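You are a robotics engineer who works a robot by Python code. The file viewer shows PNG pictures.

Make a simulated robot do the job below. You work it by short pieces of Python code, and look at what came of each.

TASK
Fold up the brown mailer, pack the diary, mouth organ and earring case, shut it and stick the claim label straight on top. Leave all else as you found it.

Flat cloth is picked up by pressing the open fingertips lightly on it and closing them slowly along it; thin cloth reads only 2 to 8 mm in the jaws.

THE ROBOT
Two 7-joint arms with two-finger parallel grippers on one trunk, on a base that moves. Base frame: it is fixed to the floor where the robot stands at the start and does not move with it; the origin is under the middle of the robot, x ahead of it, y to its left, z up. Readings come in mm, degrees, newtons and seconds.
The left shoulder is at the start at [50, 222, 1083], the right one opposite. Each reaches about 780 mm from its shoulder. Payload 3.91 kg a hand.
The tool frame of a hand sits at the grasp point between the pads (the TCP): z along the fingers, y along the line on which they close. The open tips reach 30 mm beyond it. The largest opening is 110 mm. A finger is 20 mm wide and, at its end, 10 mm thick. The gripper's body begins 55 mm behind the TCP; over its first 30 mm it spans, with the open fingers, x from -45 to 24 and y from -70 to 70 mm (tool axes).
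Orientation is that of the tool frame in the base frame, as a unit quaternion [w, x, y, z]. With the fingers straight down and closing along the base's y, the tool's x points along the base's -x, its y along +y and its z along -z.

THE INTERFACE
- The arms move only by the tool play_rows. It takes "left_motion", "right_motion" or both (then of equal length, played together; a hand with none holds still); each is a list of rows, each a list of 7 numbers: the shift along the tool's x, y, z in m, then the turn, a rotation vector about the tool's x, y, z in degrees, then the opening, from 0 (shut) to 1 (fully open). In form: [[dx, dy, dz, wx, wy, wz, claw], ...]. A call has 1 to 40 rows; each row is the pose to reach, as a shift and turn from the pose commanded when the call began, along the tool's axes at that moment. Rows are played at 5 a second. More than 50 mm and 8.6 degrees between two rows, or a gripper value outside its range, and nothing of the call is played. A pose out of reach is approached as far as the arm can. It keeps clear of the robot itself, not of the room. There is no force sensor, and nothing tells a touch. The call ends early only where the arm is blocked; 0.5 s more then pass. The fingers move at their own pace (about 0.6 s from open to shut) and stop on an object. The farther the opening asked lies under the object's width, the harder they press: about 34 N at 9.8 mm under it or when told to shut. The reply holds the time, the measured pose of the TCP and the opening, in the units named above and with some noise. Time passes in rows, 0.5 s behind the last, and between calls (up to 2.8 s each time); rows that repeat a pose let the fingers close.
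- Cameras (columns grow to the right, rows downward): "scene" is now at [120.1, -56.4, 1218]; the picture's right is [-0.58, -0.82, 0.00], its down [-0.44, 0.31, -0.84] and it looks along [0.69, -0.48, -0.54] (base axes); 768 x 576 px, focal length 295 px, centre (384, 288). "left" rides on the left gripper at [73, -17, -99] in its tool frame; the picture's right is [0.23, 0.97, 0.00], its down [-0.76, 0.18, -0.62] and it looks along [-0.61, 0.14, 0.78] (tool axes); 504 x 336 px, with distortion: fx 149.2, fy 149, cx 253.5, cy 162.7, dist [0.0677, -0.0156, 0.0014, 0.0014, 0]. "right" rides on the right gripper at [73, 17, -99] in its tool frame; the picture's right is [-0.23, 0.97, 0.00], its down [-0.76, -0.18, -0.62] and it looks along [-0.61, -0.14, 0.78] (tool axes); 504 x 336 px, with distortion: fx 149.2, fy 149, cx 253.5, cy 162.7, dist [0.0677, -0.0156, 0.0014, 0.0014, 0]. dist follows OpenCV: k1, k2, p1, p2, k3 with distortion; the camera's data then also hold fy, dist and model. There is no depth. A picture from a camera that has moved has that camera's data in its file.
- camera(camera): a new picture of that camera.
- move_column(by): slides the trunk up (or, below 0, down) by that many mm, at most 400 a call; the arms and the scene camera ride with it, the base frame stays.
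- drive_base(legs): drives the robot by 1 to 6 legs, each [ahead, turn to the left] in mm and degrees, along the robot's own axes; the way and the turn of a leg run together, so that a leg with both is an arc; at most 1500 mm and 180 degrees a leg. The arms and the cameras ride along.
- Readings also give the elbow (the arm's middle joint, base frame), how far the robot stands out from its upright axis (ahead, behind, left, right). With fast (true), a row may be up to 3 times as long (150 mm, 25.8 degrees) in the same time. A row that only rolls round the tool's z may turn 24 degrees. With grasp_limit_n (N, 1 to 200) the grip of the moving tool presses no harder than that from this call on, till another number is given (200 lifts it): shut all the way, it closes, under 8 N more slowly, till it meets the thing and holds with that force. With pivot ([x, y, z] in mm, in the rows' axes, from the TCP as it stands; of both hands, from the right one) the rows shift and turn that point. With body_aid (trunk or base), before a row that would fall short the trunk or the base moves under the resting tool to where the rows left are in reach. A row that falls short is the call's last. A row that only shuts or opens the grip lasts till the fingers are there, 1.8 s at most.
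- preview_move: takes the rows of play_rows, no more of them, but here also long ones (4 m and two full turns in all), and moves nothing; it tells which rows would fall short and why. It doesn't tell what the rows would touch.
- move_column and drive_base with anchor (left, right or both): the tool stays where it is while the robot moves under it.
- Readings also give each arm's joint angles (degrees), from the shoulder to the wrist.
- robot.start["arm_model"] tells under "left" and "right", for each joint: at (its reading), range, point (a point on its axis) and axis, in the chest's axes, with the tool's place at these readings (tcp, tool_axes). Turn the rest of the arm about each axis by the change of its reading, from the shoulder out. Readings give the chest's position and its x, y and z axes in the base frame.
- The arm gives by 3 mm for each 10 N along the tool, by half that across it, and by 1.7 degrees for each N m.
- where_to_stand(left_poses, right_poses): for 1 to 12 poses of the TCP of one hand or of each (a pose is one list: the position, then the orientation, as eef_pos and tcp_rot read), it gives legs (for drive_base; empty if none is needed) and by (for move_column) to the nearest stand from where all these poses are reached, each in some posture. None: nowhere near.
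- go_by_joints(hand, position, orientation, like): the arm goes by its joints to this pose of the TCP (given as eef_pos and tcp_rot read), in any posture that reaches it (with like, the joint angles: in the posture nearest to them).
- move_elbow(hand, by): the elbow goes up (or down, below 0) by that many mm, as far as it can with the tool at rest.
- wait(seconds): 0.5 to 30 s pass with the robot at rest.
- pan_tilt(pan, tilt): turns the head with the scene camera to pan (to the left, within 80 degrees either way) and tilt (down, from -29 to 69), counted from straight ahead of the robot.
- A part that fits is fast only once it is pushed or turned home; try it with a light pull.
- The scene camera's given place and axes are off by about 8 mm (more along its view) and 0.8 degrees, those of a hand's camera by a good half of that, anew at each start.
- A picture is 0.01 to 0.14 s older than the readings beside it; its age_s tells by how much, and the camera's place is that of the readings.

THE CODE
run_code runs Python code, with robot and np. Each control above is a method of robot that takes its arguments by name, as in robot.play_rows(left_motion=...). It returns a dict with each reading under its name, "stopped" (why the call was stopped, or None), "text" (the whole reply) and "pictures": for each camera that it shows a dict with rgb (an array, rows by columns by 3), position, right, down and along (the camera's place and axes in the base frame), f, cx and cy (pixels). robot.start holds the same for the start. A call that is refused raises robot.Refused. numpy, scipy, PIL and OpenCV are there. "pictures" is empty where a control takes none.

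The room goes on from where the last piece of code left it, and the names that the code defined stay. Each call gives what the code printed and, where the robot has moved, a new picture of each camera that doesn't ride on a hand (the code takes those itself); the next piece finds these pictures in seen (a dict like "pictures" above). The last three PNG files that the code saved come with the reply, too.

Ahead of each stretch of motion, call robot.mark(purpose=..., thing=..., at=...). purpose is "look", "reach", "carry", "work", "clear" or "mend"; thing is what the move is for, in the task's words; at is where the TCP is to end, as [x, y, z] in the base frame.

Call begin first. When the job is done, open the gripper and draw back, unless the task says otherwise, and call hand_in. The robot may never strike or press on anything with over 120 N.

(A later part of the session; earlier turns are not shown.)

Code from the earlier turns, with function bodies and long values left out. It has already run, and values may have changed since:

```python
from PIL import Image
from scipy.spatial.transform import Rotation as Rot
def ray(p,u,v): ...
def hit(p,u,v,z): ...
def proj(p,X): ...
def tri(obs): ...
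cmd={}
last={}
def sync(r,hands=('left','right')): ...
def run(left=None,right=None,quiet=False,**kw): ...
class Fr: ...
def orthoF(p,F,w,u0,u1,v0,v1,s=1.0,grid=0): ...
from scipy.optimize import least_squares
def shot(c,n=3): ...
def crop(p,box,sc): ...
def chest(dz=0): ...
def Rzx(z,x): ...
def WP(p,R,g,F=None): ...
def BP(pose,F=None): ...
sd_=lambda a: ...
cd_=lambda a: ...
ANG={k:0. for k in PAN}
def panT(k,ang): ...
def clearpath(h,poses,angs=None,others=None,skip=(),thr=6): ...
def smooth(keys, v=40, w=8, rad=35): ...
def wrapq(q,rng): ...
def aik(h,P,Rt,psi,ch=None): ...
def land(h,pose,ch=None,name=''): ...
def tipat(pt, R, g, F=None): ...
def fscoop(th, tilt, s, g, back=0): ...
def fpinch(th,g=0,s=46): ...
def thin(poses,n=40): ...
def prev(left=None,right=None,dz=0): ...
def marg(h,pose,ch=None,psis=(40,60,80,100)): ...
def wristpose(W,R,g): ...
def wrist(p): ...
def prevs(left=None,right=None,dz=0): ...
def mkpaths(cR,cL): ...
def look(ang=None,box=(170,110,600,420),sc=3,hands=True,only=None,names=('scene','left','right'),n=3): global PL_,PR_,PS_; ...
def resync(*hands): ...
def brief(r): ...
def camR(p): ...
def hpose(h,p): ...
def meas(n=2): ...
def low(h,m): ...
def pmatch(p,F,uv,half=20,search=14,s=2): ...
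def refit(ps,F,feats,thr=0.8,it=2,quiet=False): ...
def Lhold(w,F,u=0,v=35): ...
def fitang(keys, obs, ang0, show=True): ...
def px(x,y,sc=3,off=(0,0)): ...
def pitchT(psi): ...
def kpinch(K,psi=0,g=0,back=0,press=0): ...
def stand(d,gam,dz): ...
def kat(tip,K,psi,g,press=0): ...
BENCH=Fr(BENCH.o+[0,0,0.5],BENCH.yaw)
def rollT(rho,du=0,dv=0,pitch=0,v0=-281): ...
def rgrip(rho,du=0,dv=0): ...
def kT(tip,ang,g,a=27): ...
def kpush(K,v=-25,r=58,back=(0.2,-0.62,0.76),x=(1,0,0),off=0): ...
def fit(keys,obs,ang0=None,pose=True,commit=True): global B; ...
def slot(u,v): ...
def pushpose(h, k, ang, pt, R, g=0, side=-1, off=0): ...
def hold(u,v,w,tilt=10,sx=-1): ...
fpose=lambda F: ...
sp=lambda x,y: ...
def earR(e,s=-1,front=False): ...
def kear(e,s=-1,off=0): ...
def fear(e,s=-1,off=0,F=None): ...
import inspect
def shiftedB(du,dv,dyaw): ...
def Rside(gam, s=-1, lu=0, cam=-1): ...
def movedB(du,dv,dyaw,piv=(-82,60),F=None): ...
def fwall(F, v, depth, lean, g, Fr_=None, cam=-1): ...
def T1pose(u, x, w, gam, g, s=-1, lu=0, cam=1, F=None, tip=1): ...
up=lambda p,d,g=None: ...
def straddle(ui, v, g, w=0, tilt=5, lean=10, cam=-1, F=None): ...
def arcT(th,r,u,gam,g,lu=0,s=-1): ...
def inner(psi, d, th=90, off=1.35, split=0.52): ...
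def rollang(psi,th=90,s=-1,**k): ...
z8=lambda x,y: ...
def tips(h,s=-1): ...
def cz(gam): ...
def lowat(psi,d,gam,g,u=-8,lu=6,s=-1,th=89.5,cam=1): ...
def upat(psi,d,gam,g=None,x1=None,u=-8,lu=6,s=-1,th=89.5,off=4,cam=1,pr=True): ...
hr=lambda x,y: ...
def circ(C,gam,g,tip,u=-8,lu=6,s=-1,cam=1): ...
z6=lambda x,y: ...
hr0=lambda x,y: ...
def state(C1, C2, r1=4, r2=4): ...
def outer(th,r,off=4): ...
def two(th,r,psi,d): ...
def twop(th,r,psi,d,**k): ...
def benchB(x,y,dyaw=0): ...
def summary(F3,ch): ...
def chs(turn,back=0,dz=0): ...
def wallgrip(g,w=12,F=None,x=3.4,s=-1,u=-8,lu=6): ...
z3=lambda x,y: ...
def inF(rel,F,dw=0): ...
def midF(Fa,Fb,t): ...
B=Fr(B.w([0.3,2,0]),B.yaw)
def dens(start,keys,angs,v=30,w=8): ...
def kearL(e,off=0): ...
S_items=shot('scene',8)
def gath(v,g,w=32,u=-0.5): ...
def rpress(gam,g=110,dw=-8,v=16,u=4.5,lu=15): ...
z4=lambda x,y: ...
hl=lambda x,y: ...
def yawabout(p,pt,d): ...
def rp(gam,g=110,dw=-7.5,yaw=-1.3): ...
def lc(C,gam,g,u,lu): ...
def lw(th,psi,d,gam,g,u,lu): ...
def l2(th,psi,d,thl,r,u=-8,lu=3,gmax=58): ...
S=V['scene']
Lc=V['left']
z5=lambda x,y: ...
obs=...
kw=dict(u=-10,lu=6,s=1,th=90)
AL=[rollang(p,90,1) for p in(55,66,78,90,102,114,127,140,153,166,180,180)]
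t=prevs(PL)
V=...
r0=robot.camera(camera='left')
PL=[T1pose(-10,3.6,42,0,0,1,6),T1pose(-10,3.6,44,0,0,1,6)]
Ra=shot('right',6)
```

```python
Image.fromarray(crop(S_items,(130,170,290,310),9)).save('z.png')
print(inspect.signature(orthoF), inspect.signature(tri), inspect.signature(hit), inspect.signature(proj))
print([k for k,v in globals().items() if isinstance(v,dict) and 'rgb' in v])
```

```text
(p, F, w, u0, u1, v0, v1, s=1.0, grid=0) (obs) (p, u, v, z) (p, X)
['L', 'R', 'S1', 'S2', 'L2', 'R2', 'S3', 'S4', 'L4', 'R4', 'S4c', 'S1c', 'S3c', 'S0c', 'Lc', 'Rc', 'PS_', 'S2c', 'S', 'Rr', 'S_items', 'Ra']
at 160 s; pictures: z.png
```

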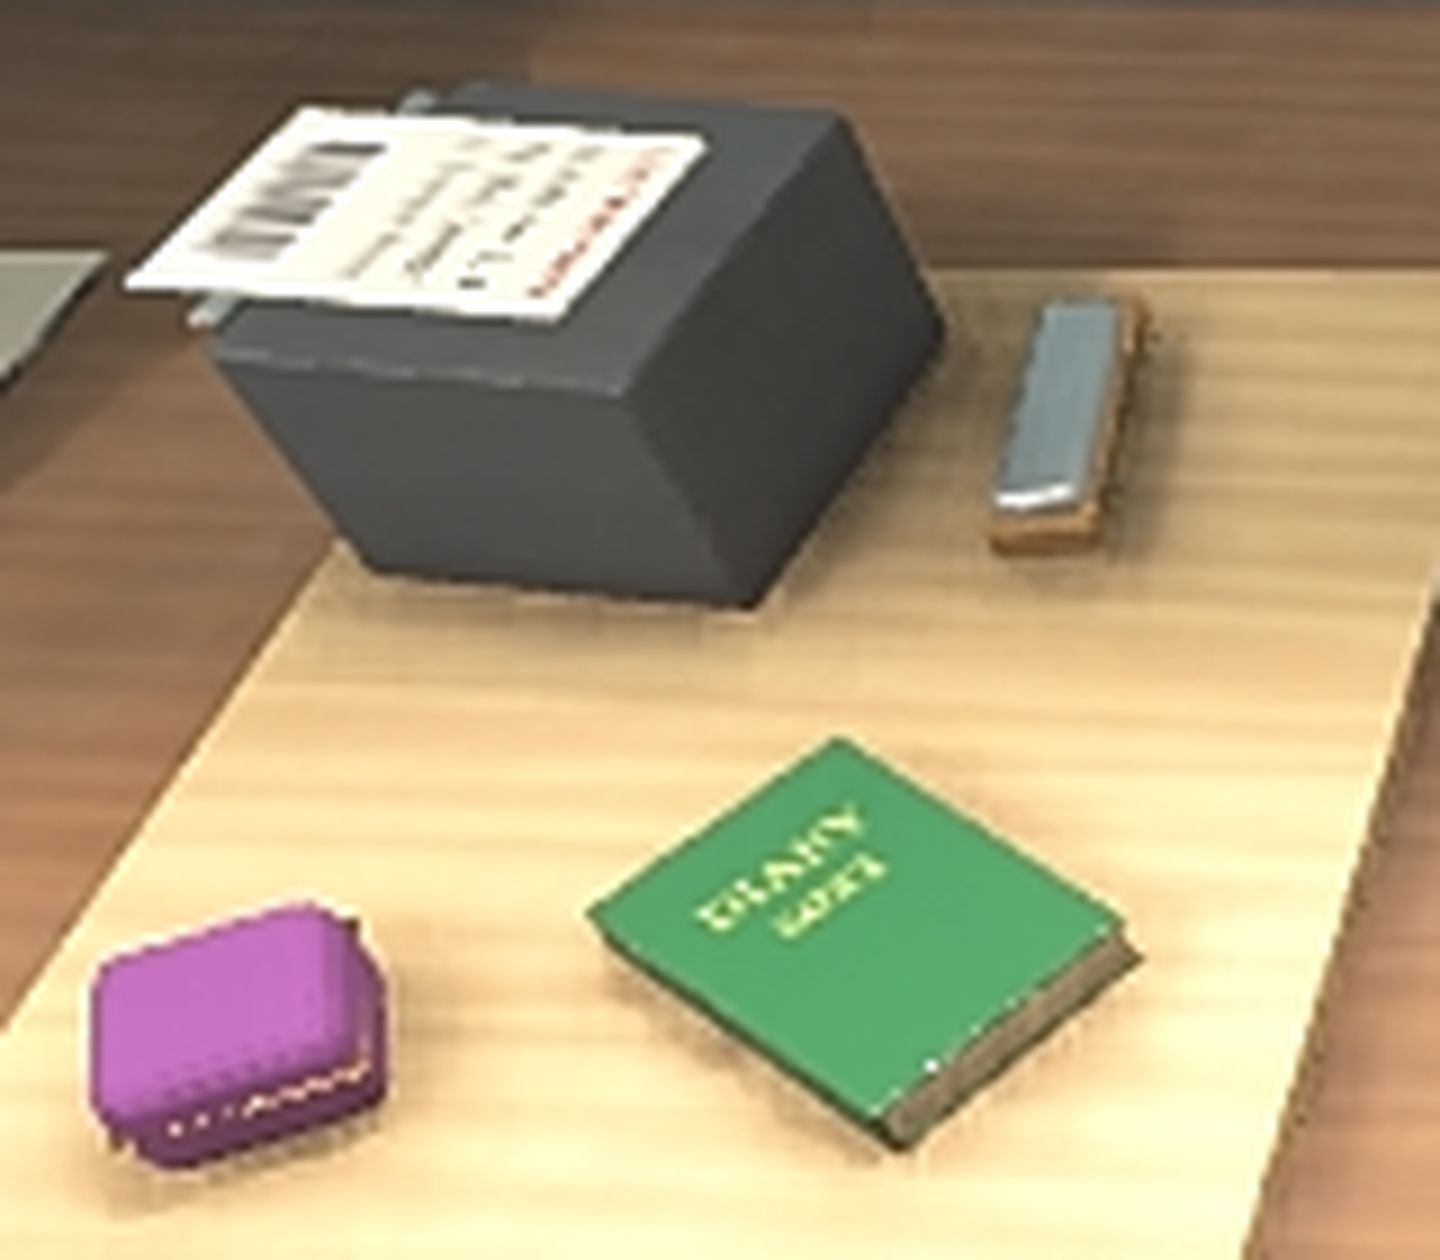

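```python
z9=lambda x,y:px(x,y,9,(130,170))
def cub(x,sx,sy,top,z0=10):
    c=np.array([x[0],x[1],z0]); R=Rot.from_rotvec([0,0,np.radians(x[2])])
    return BENCH.w(c+R.apply([sx*x[3]/2,sy*x[4]/2,top*x[5]]))
def fitcub(obs,x0,z0=10,wp=0.02):
    def f(x):
        r=[]
        for p,uv,(sx,sy,top) in obs:
            o,d=ray(p,*uv); e=np.cross(cub(x,sx,sy,top,z0)-o,d); r+=[e@p['right'],e@p['down']]
        return np.concatenate([r,wp*(x-np.array(x0))])
    s=least_squares(f,x0); print(s.x.round(1),'res',np.abs(s.fun[:-6]).max().round(1)); return s.x
S=S_items
DIA=fitcub([(S,z9(585,912),(1,1,1)),(S,z9(840,733),(1,-1,1)),(S,z9(1128,920),(-1,-1,1)),(S,z9(878,1120),(-1,1,1)),(S,z9(1143,960),(-1,-1,0)),(S,z9(900,1152),(-1,1,0)),(S,z9(603,945),(1,1,0))],[215,380,45,100,75,15])
ORG=fitcub([(S,z9(993,556),(-1,1,0)),(S,z9(1097,552),(-1,-1,0)),(S,z9(1148,335),(1,-1,0)),(S,z9(985,515),(-1,1,1)),(S,z9(1090,512),(-1,-1,1)),(S,z9(1135,293),(1,-1,1)),(S,z9(1040,296),(1,1,1))],[420,400,5,100,28,18])
EAR=fitcub([(S,z9(88,962),(1,1,1)),(S,z9(325,890),(1,-1,1)),(S,z9(345,1035),(-1,-1,1)),(S,z9(88,1110),(-1,1,1)),(S,z9(395,1105),(-1,-1,0)),(S,z9(150,1180),(-1,1,0))],[190,500,25,50,55,30])
BLK=fitcub([(S,z9(207,350),(-1,1,1)),(S,z9(622,393),(-1,-1,1)),(S,z9(838,110),(1,-1,1)),(S,z9(462,82),(1,1,1)),(S,z9(372,572),(-1,1,0)),(S,z9(752,610),(-1,-1,0)),(S,z9(946,330),(1,-1,0))],[410,510,-8,120,100,90])
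for z in(BLK[5]+10,BLK[5]+14):
    q=np.array([BENCH.l(np.array(hit(S,*z9(*p),819.5+z))) for p in[(122,285),(560,322),(708,142),(300,107)]]); print(q.round(1).tolist(),[round(np.linalg.norm(q[i]-q[i-1]),1) for i in range(4)])
print('tray',[BENCH.l(np.array(hit(S,*p,829.5))).round(1) for p in[(94,339),(259,341),(299.5,200)]])
print('robot',BENCH.l(np.array([*last['robot x, y, heading'][:2],819.5])),'box',BENCH.l(B.w([0,0,0])),B.yaw)
```

```text
[215.6 388.9  55.9 106.5  69.7  11.9] res 1.1
[401.5 395.2   7.4  94.4  26.5  13.3] res 1.6
[180.5 514.4  27.   47.7  48.9  23.1] res 1.3
[396.9 507.   -6.3 117.9 106.6  71. ] res 1.2
[[371.1, 600.5, 81.0], [357.6, 485.2, 81.0], [434.8, 477.4, 81.0], [449.5, 592.6, 81.0]] [np.float64(78.8), np.float64(116.1), np.float64(77.6), np.float64(116.1)]
[[365.6, 595.1, 85.0], [352.2, 480.9, 85.0], [428.7, 473.3, 85.0], [443.3, 587.3, 85.0]] [np.float64(78.0), np.float64(115.0), np.float64(76.8), np.float64(115.0)]
tray [array([ 62.7, 577.7,  10. ]), array([ 61.7, 279.7,  10. ]), array([478.8, 283.6,  10. ])]
robot [-302.14   64.17    0.  ] box [ 54.38 -66.67   2.7 ] -18.80047953151312
at 160 s; pictures: none, as the robot has not moved
```

```python
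Image.fromarray(crop(S_items,(0,80,250,280),6)).save('z.png')
def flappose(s,f,lam,g,tilt=50,sp_=95,tp=47,F=None,ang=None):
    # pinch on a lid flap; the hand leans by tilt from the lid's length toward the flap's tip, camera on the lid's side
    k='DL' if s>0 else 'DR'; a=dict(ang or ANG); a.update({'lid':lam,k:f})
    Rl=Rzx([-cd_(tilt),-s*sd_(tilt),0],[1,0,0]); tip=np.array([156.5+sp_,s*(114.5+tp),0.]); Rk,t=panT(k,a)
    return WP(Rk.apply(tip-Rl.apply([0,0,30.]))+t,Rk*Rl,g,F)
ANG.update(K=87,F=87)
for x in(110,140,170):
  for y in(30,64):
    F4=benchB(x,y)
    print(x,y,[[round(marg(h,flappose(s,f,lam,0,F=F4),psis=(0,20,40,60,80,100))[0]) for f,lam in[(0,0),(45,0),(92,0),(92,25),(92,45)]] for h,s in(('left',1),('right',-1))])
F4=benchB(140,60)
for f,lam in[(0,0),(45,0),(92,0),(92,45)]: land('left',flappose(1,f,lam,0,F=F4),name=str((f,lam)))
```

```text
110 30 [[49, 22, 16, 12, 27], [43, 23, 9, 5, 20]]
110 64 [[46, 22, 13, 9, 23], [46, 21, 12, 8, 23]]
140 30 [[45, 29, 17, 17, 30], [39, 30, 16, 9, 23]]
140 64 [[42, 29, 17, 13, 27], [43, 28, 17, 12, 26]]
170 30 [[42, 36, 18, 21, 33], [37, 37, 19, 12, 27]]
170 64 [[40, 36, 18, 18, 30], [39, 35, 18, 17, 29]]
(0, 0) left  | br1 psi 0-120 best 60 m33 [64, 40, -55, 68, -67, 82, -69] | br-1 psi 0-110 best 60 m33 [64, 40, -55, 68, 113, -82, 111]
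(45, 0) left  | br1 psi 0-110 best 60 m29 [41, 52, -41, 115, -113, 59, 2] | br-1 psi 0-110 best 110 m15 [113, 55, -131, 115, 77, -18, -157]
(92, 0) left  | br1 psi 0-140 best 110 m20 [93, 35, -106, 124, -143, 82, 100] | br-1 psi 10-140 best 80 m19 [61, 35, -72, 124, 24, -96, -103]
(92, 45) left  | br1 psi 0-120 best 60 m27 [14, 34, -71, 117, 111, 73, 93] | br-1 psi 0-120 best 60 m27 [14, 34, -71, 117, -69, -73, -87]
at 160 s; pictures: z.png
```

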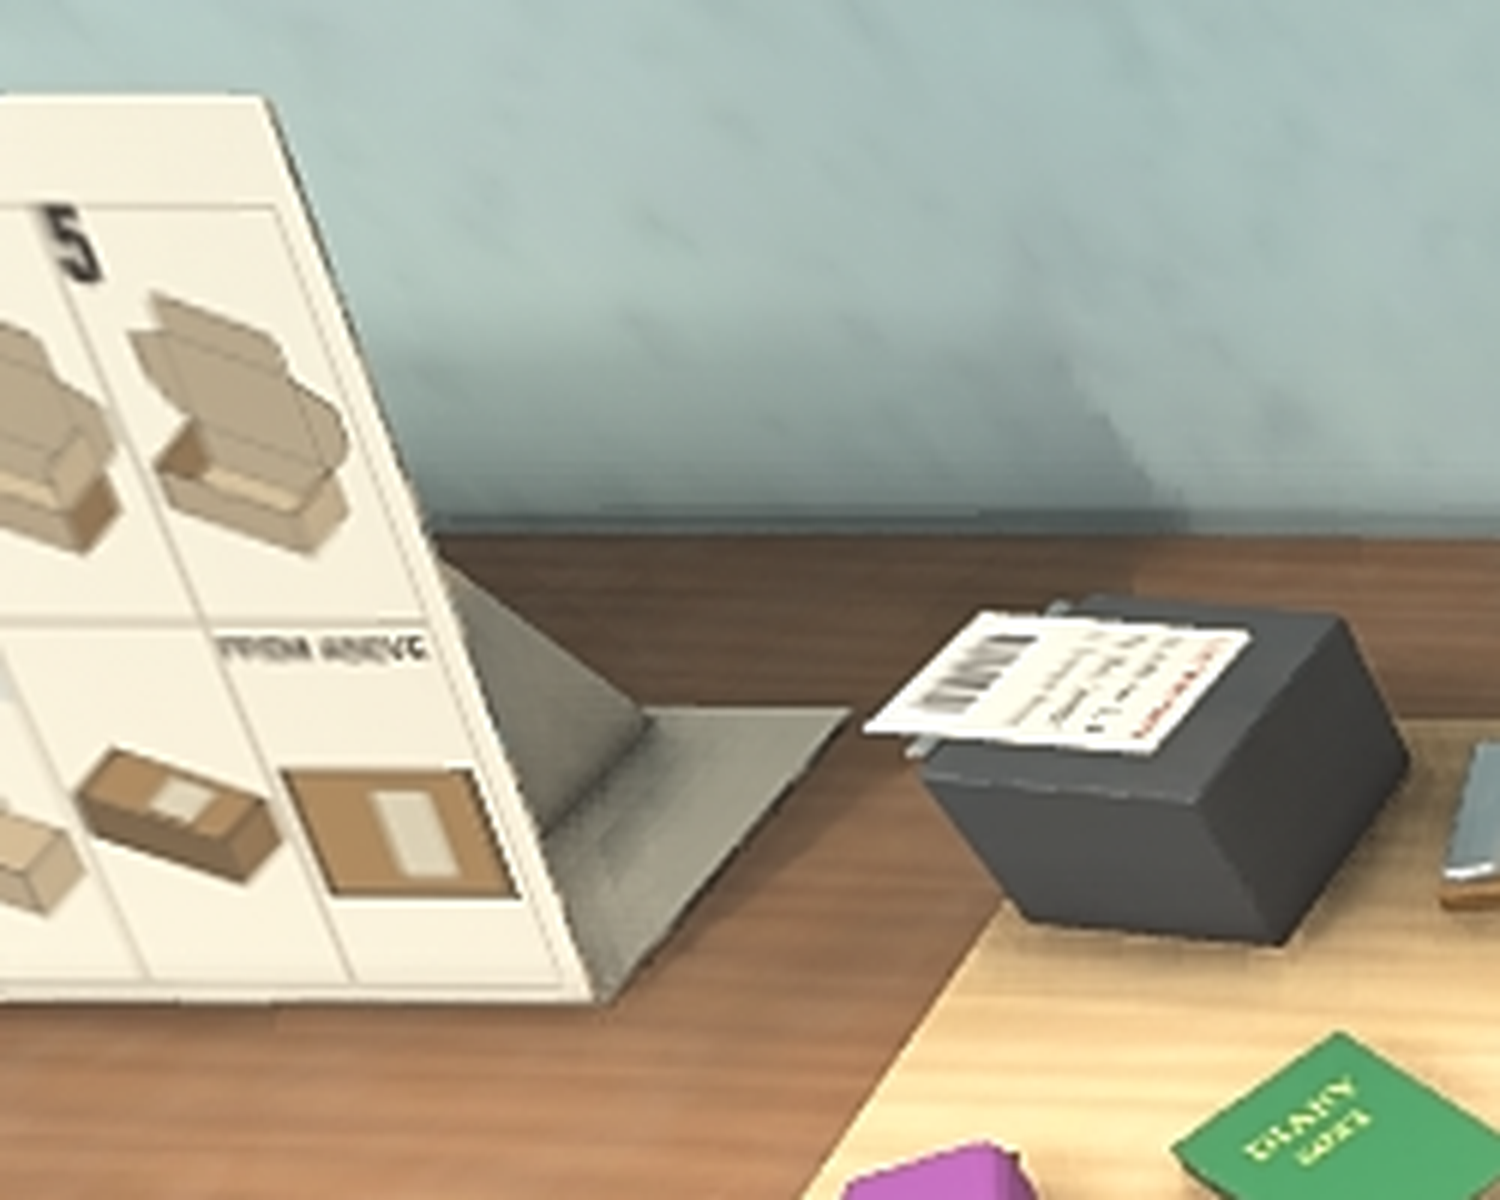

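```python
z6s=lambda x,y:px(x,y,6,(0,80))
print('stand',[BENCH.l(np.array(hit(S_items,*z6s(*p),z))).round() for p,z in[((600,1002),819.5),((852,710),822),((5,1005),819.5)]])
def flappose(s,f,lam,g,tilt=45,sp_=95,tp=47,F=None,ang=None,cam=1):
    k='DL' if s>0 else 'DR'; a=dict(ang or ANG); a.update({'lid':lam,k:f})
    Rl=Rzx([-cd_(tilt),-s*sd_(tilt),0],[cam,0,0]); tip=np.array([156.5+sp_,s*(114.5+tp),0.]); Rk,t=panT(k,a)
    return WP(Rk.apply(tip-Rl.apply([0,0,30.]))+t,Rk*Rl,g,F)
def chain(h,poses,br,ch=None,psis=range(0,131,10),jump=45):
    # best worst-margin over a continuous run of postures in one wrist branch
    prev=None
    for p in poses:
        sol=[(m,psi,q) for psi in psis for m,q in aik(h,p[0],p[1],psi,ch) if q[5]*br>=0 and q[1]<125 and abs(q[2])<140]
        cur=[]
        for m,psi,q in sol:
            if prev is None: cur.append((m,psi,q,[psi]))
            else:
                c=[(min(m,m0),hist) for m0,p0,q0,hist in prev if abs(p0-psi)<=10 and np.abs(q-q0).max()<jump]
                if c: b=max(c,key=lambda t:t[0]); cur.append((b[0],psi,q,b[1]+[psi]))
        if not cur: return (-1,None,None)
        prev=cur
    b=max(prev,key=lambda t:t[0]); return (round(b[0]),b[3][0::3],b[2].round().astype(int).tolist())
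PATH=[(0,0),(15,0),(30,0),(45,0),(60,0),(75,0),(92,0),(92,9),(92,18),(92,27),(92,36)]
for x in(150,200):
  F4=benchB(x,60)
  for dz in(0,-120,-220):
    ch=chest(dz)
    print(x,dz,[(br,cam,chain('left',[flappose(1,f,l,0,F=F4,cam=cam) for f,l in PATH],br,ch)[:2]) for br,cam in((1,1),(-1,-1))])
```

```text
stand [array([308., 722.,   0.]), array([493., 717.,   2.]), array([303., 952.,   0.])]
150 0 [(1, 1, (-1, None)), (-1, -1, (14, [70, 40, 70, 40]))]
150 -120 [(1, 1, (-1, None)), (-1, -1, (4, [80, 50, 80, 60]))]
150 -220 [(1, 1, (0, [100, 70, 100, 100])), (-1, -1, (0, [80, 60, 90, 90]))]
200 0 [(1, 1, (-1, None)), (-1, -1, (23, [80, 50, 80, 50]))]
200 -120 [(1, 1, (-1, None)), (-1, -1, (12, [80, 60, 90, 60]))]
200 -220 [(1, 1, (10, [120, 90, 90, 120])), (-1, -1, (10, [90, 60, 90, 80]))]
at 160 s; pictures: none, as the robot has not moved
```

```python
def lgrip(w,F=None,g=0): return T1pose(-11,3.6-g/2,w,0,g,1,6,F=F)
B4=benchB(180,58)
R0=cmd['right']
Rk1=(R0[0]+[0,0,12],R0[1],R0[2]); Rk2=(R0[0]+B.R.apply([-10,-35,95]),R0[1],30.); Rk3=(BENCH.w([-10,-270,190]),R0[1],30.)
PR=smooth([R0,Rk1,Rk2,Rk3],v=40,w=8,rad=20)
PL=[lgrip(38),lgrip(32),lgrip(27),lgrip(27),lgrip(34),lgrip(41)]+[lgrip(42.5,midF(B,B4,t)) for t in(0.08,0.25,0.45,0.65,0.83,0.95)]+[lgrip(42,B4)]
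print(len(PR)); clearpath('right',PR,ANG,PL,skip=('base',),thr=10)
t=prevs(PL,PR); print(t)
if 'every row' in t:
    robot.mark(purpose='work',thing='brown mailer (press the left inner wall down)',at=PL[2][0].round().tolist())
    r=run(PL[:4],PR[:4]); tips('left',1)
    robot.mark(purpose='carry',thing='brown mailer (back onto the bench)',at=PL[-1][0].round().tolist())
    r=run(PL[4:],PR[4:]); B=B4; tips('left',1); print(last['left_elbow'])
    V=look(ANG,box=(200,110,600,420),sc=3,names=('scene',))
```

```text
8
right clear: {}
every row is in reach
left B [-15.  120.8  69.3] err [-0.9 -0.1 12.5] rot [-0.  -0.1 -0.1] open 8.7 q [106, -2, -130, 106, 90, -48, -76]
right B [-31.  -68.6 137.9] err [-2.1  0.   1.2] rot [ 0.3 -0.1 -0.1] open 29.6 q [41, 86, -64, 135, -95, 38, 50]
t 161.4 stopped None chest [53.8, -399.3, 1205.2]
left 1 u -11.8 x 8.1 w 39.5
left -1 u -11.8 x -0.6 w 39.5
left B [111.4 245.1  72.6] err [ 0.  -0.6  0.8] rot [ 0.2  0.1 -0.1] open 8.7 q [99, 23, -125, 92, 92, -56, -112]
right B [ -65.6 -203.6  188. ] err [-1.4 -0.3  0.7] rot [ 0.1  0.  -0. ] open 29.6 q [50, 113, -70, 127, -48, 46, -1]
t 164.2 stopped None chest [55.2, -401.8, 1202.9]
left 1 u -11.0 x 8.4 w 42.7
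left -1 u -11.0 x -0.3 w 42.8
[468.4, -199.7, 1235.0]
at 164 s; pictures: scene, s.png
```

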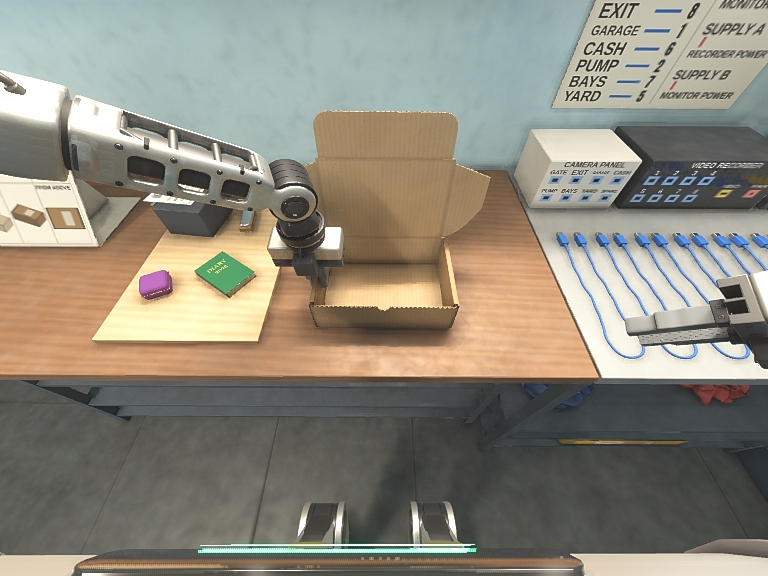

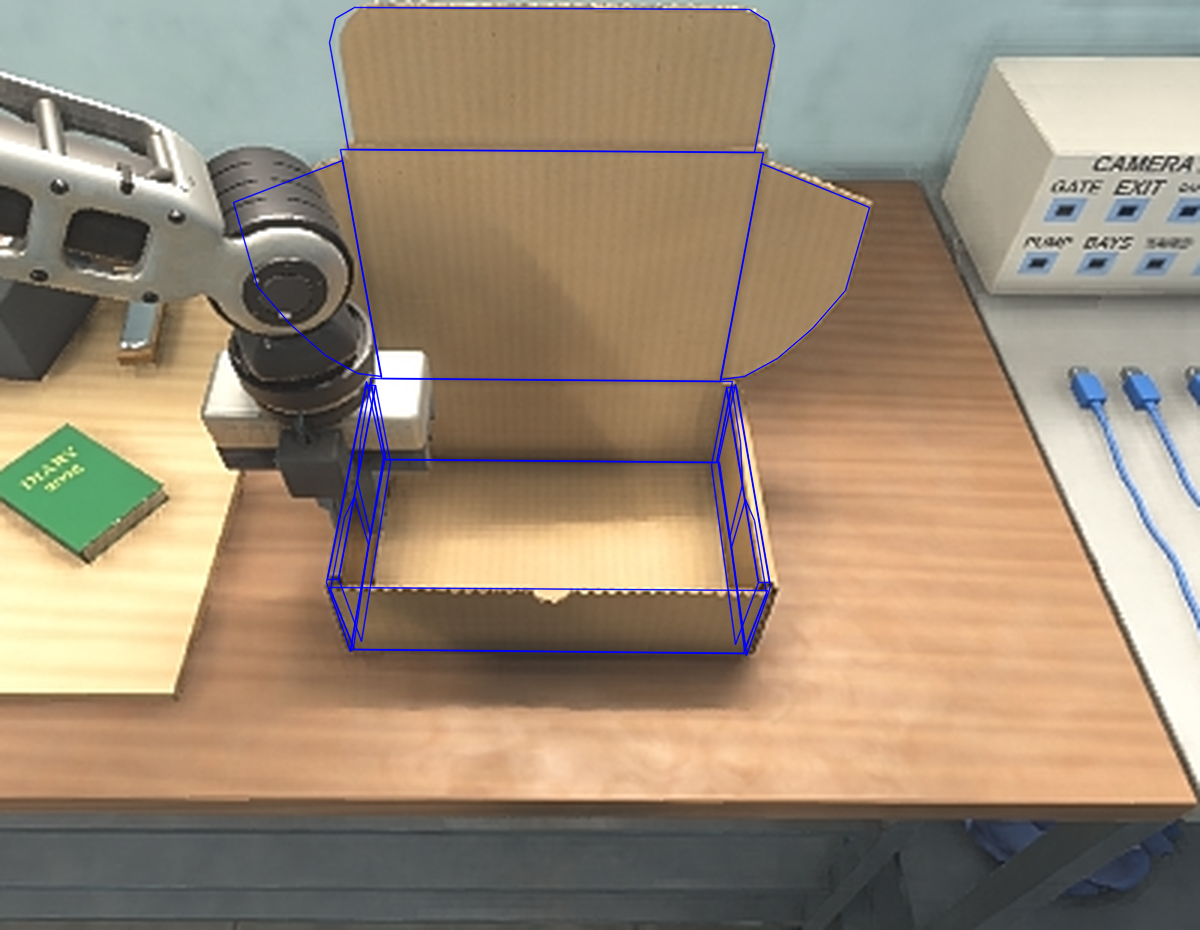

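```python
robot.mark(purpose='carry',thing='brown mailer (to its packing place)',at=(cmd['left'][0]+BENCH.R.apply([80,0,0])).round().tolist())
p0=np.array(last['left_eef_pos'])
r=robot.drive_base(legs=[[80,0]]); gl=cmd['left'][2]; sync(r); print(r['stopped'],r['robot x, y, heading'],r['left_eef_pos'],r['left_opening'],r['chest position'])
d=np.array(last['left_eef_pos'])-p0; print(BENCH.R.inv().apply(d))
B=Fr(B.w([0,0,0])+[d[0],d[1],0],B.yaw); tips('left',1); print(BP(cmd['left'])[1].as_matrix().round(3))
V=look(ANG,box=(200,110,600,420),sc=3,names=('scene',))
```

```text
None [131.0, -428.2, -18.3] [611.9, -470.9, 895.4] 8.7 [130.5, -426.6, 1202.6]
[79.05  1.09  0.6 ]
left 1 u -11.0 x 8.4 w 43.3
left -1 u -10.9 x -0.3 w 43.4
[[ 0.99 -0.    0.1 ]
 [-0.   -1.    0.01]
 [ 0.1  -0.01 -0.99]]
at 166 s; pictures: scene, s.png
```

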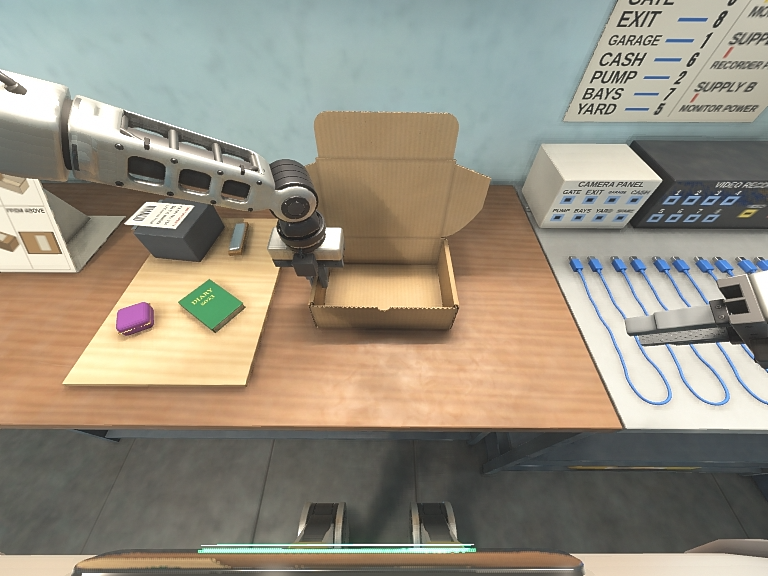

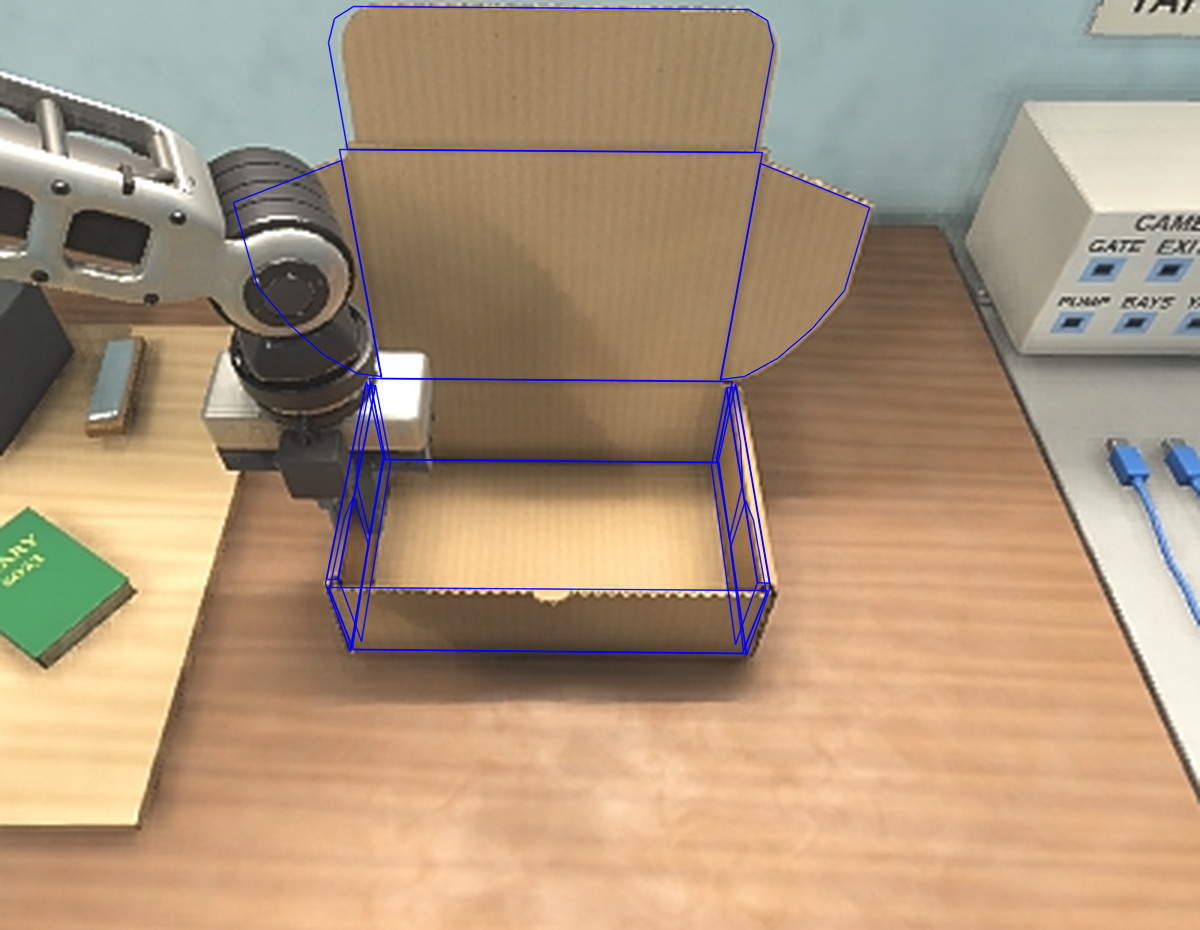

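```python
robot.mark(purpose='carry',thing='brown mailer (set down, check the left tabs)',at=lgrip(38)[0].round().tolist())
r=run([lgrip(38.5),lgrip(38.5,g=30)]); tips('left',1)
V=look(ANG,box=(280,220,480,350),sc=7,names=('scene','left'),n=6,only=['F'])
S_it2=V['scene']; Image.fromarray(crop(S_it2,(105,190,265,345),9)).save('z.png')
```

```text
left B [-14.8 119.4  68.7] err [-0.7 -1.5  0.4] rot [-0.3  0.1 -0.2] open 29.9 q [98, 23, -125, 92, 91, -55, -112]
right B [-190.9 -328.4  189.3] err [ 0.1 -0.2  0.2] rot [ 0.  -0.2 -0.2] open 29.6 q [50, 113, -70, 127, -48, 46, -1]
t 166.2 stopped None chest [130.4, -426.8, 1202.6]
left 1 u -11.8 x 20.3 w 38.9
left -1 u -11.7 x -9.6 w 38.8
at 166 s; pictures: scene, s.png, h.png, z.png
```

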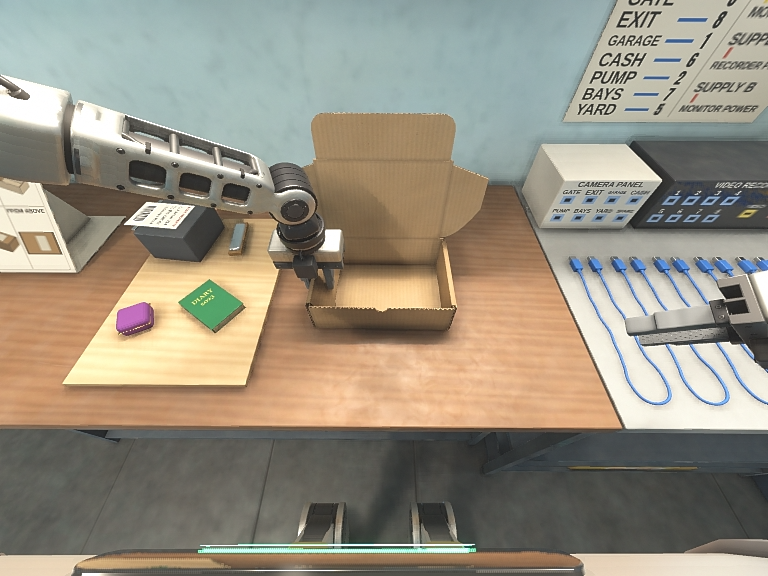

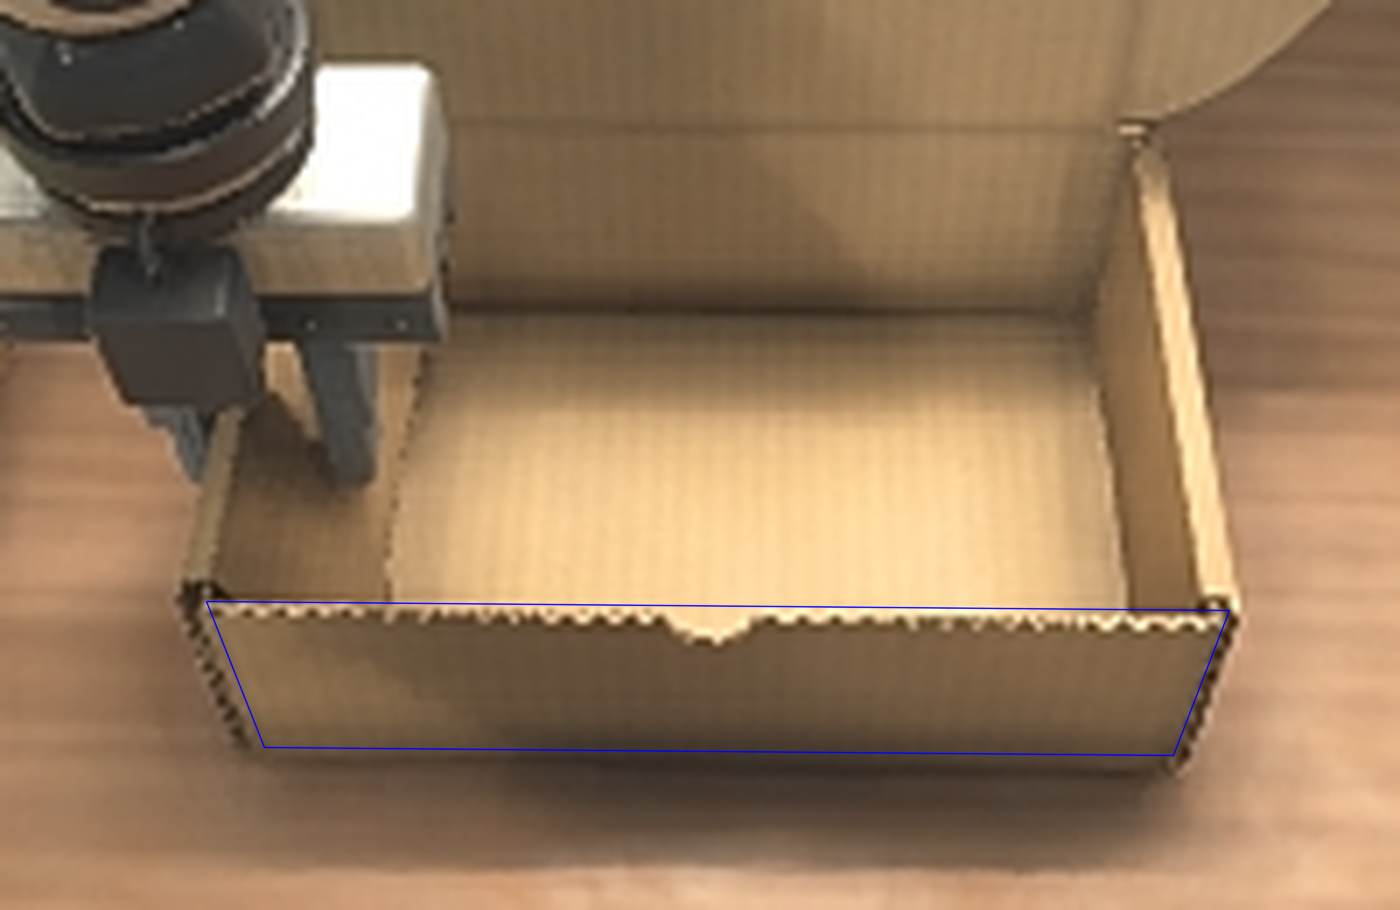

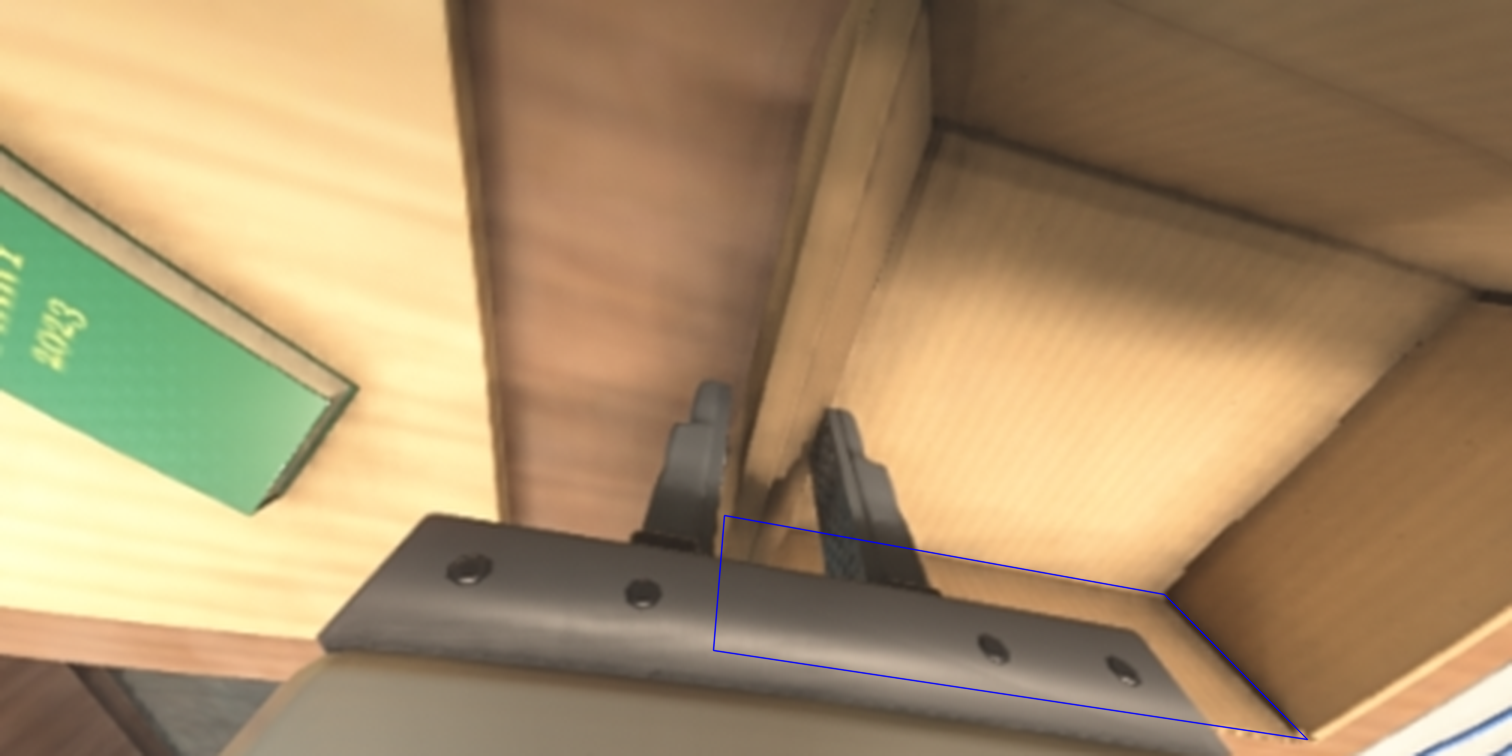

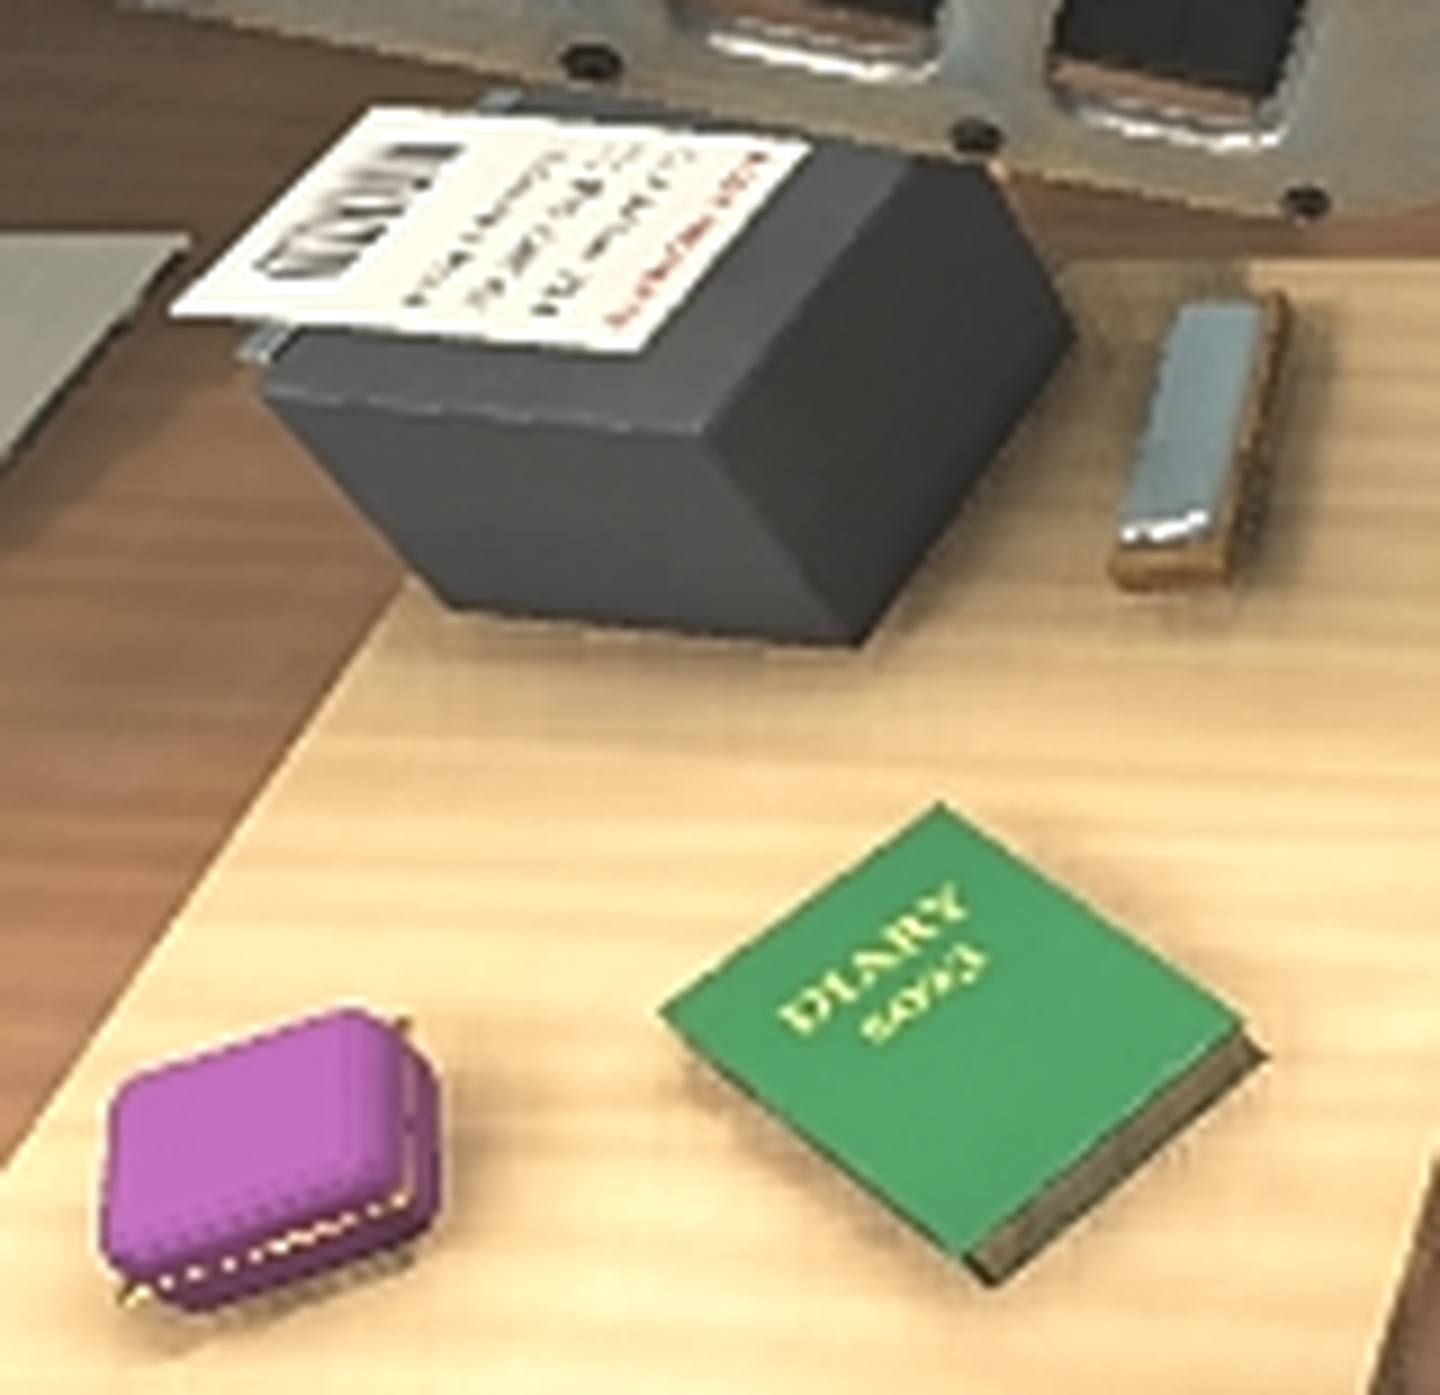

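```python
Lc=shot('left',10)
a=crop(Lc,(370,80,504,260),8); b=crop(Lc,(230,0,330,180),8)
Image.fromarray(np.hstack([b,a])).save('h.png')
S=V['scene']; z7=lambda x,y:px(x,y,7,(280,220))
ANG.update(SL=88,PL=80,IL=83)
obs=[(S,z7(243,745),'SL',(-83.5,124.5)),(S,z7(184,598),'SL',(-83.5,200.5)),(S,z7(1180,768),'SR',(-83.5,-124.5)),(S,z7(1238,612),'SR',(-83.5,-200.5)),(S,z7(500,616),'F',(-157.5,-122.5),(-157.5,122.5)),(S,z7(1000,622),'F',(-157.5,-122.5),(-157.5,122.5)),
 (S,z7(700,313),'base',(78.6,-122),(78.6,122)),(S,z7(700,124),'K',(156.5,-122),(156.5,122)),(S,(488.3,178.5),'DR',(283,-180.5)),(S,z7(392,560),'IL',(-77.5,280.5),(75,280.5))]
fit(['SL','IL','F','K','SR'],obs); tips('left',1)
```

```text
move [-2.1  1.8 -0.4] {'SL': 89.2, 'IL': 78.1, 'F': 85.8, 'K': 86.0, 'SR': 88.2} res [ 2.9 -0.9 -0.5 -0.   0.2  1.7 -0.5 -0.  -0.1  0.1  0.5 -1.4  0.4 -0.2  0. ]
left 1 u -10.3 x 22.1 w 38.9
left -1 u -10.4 x -7.8 w 38.8
at 166 s; pictures: h.png
```

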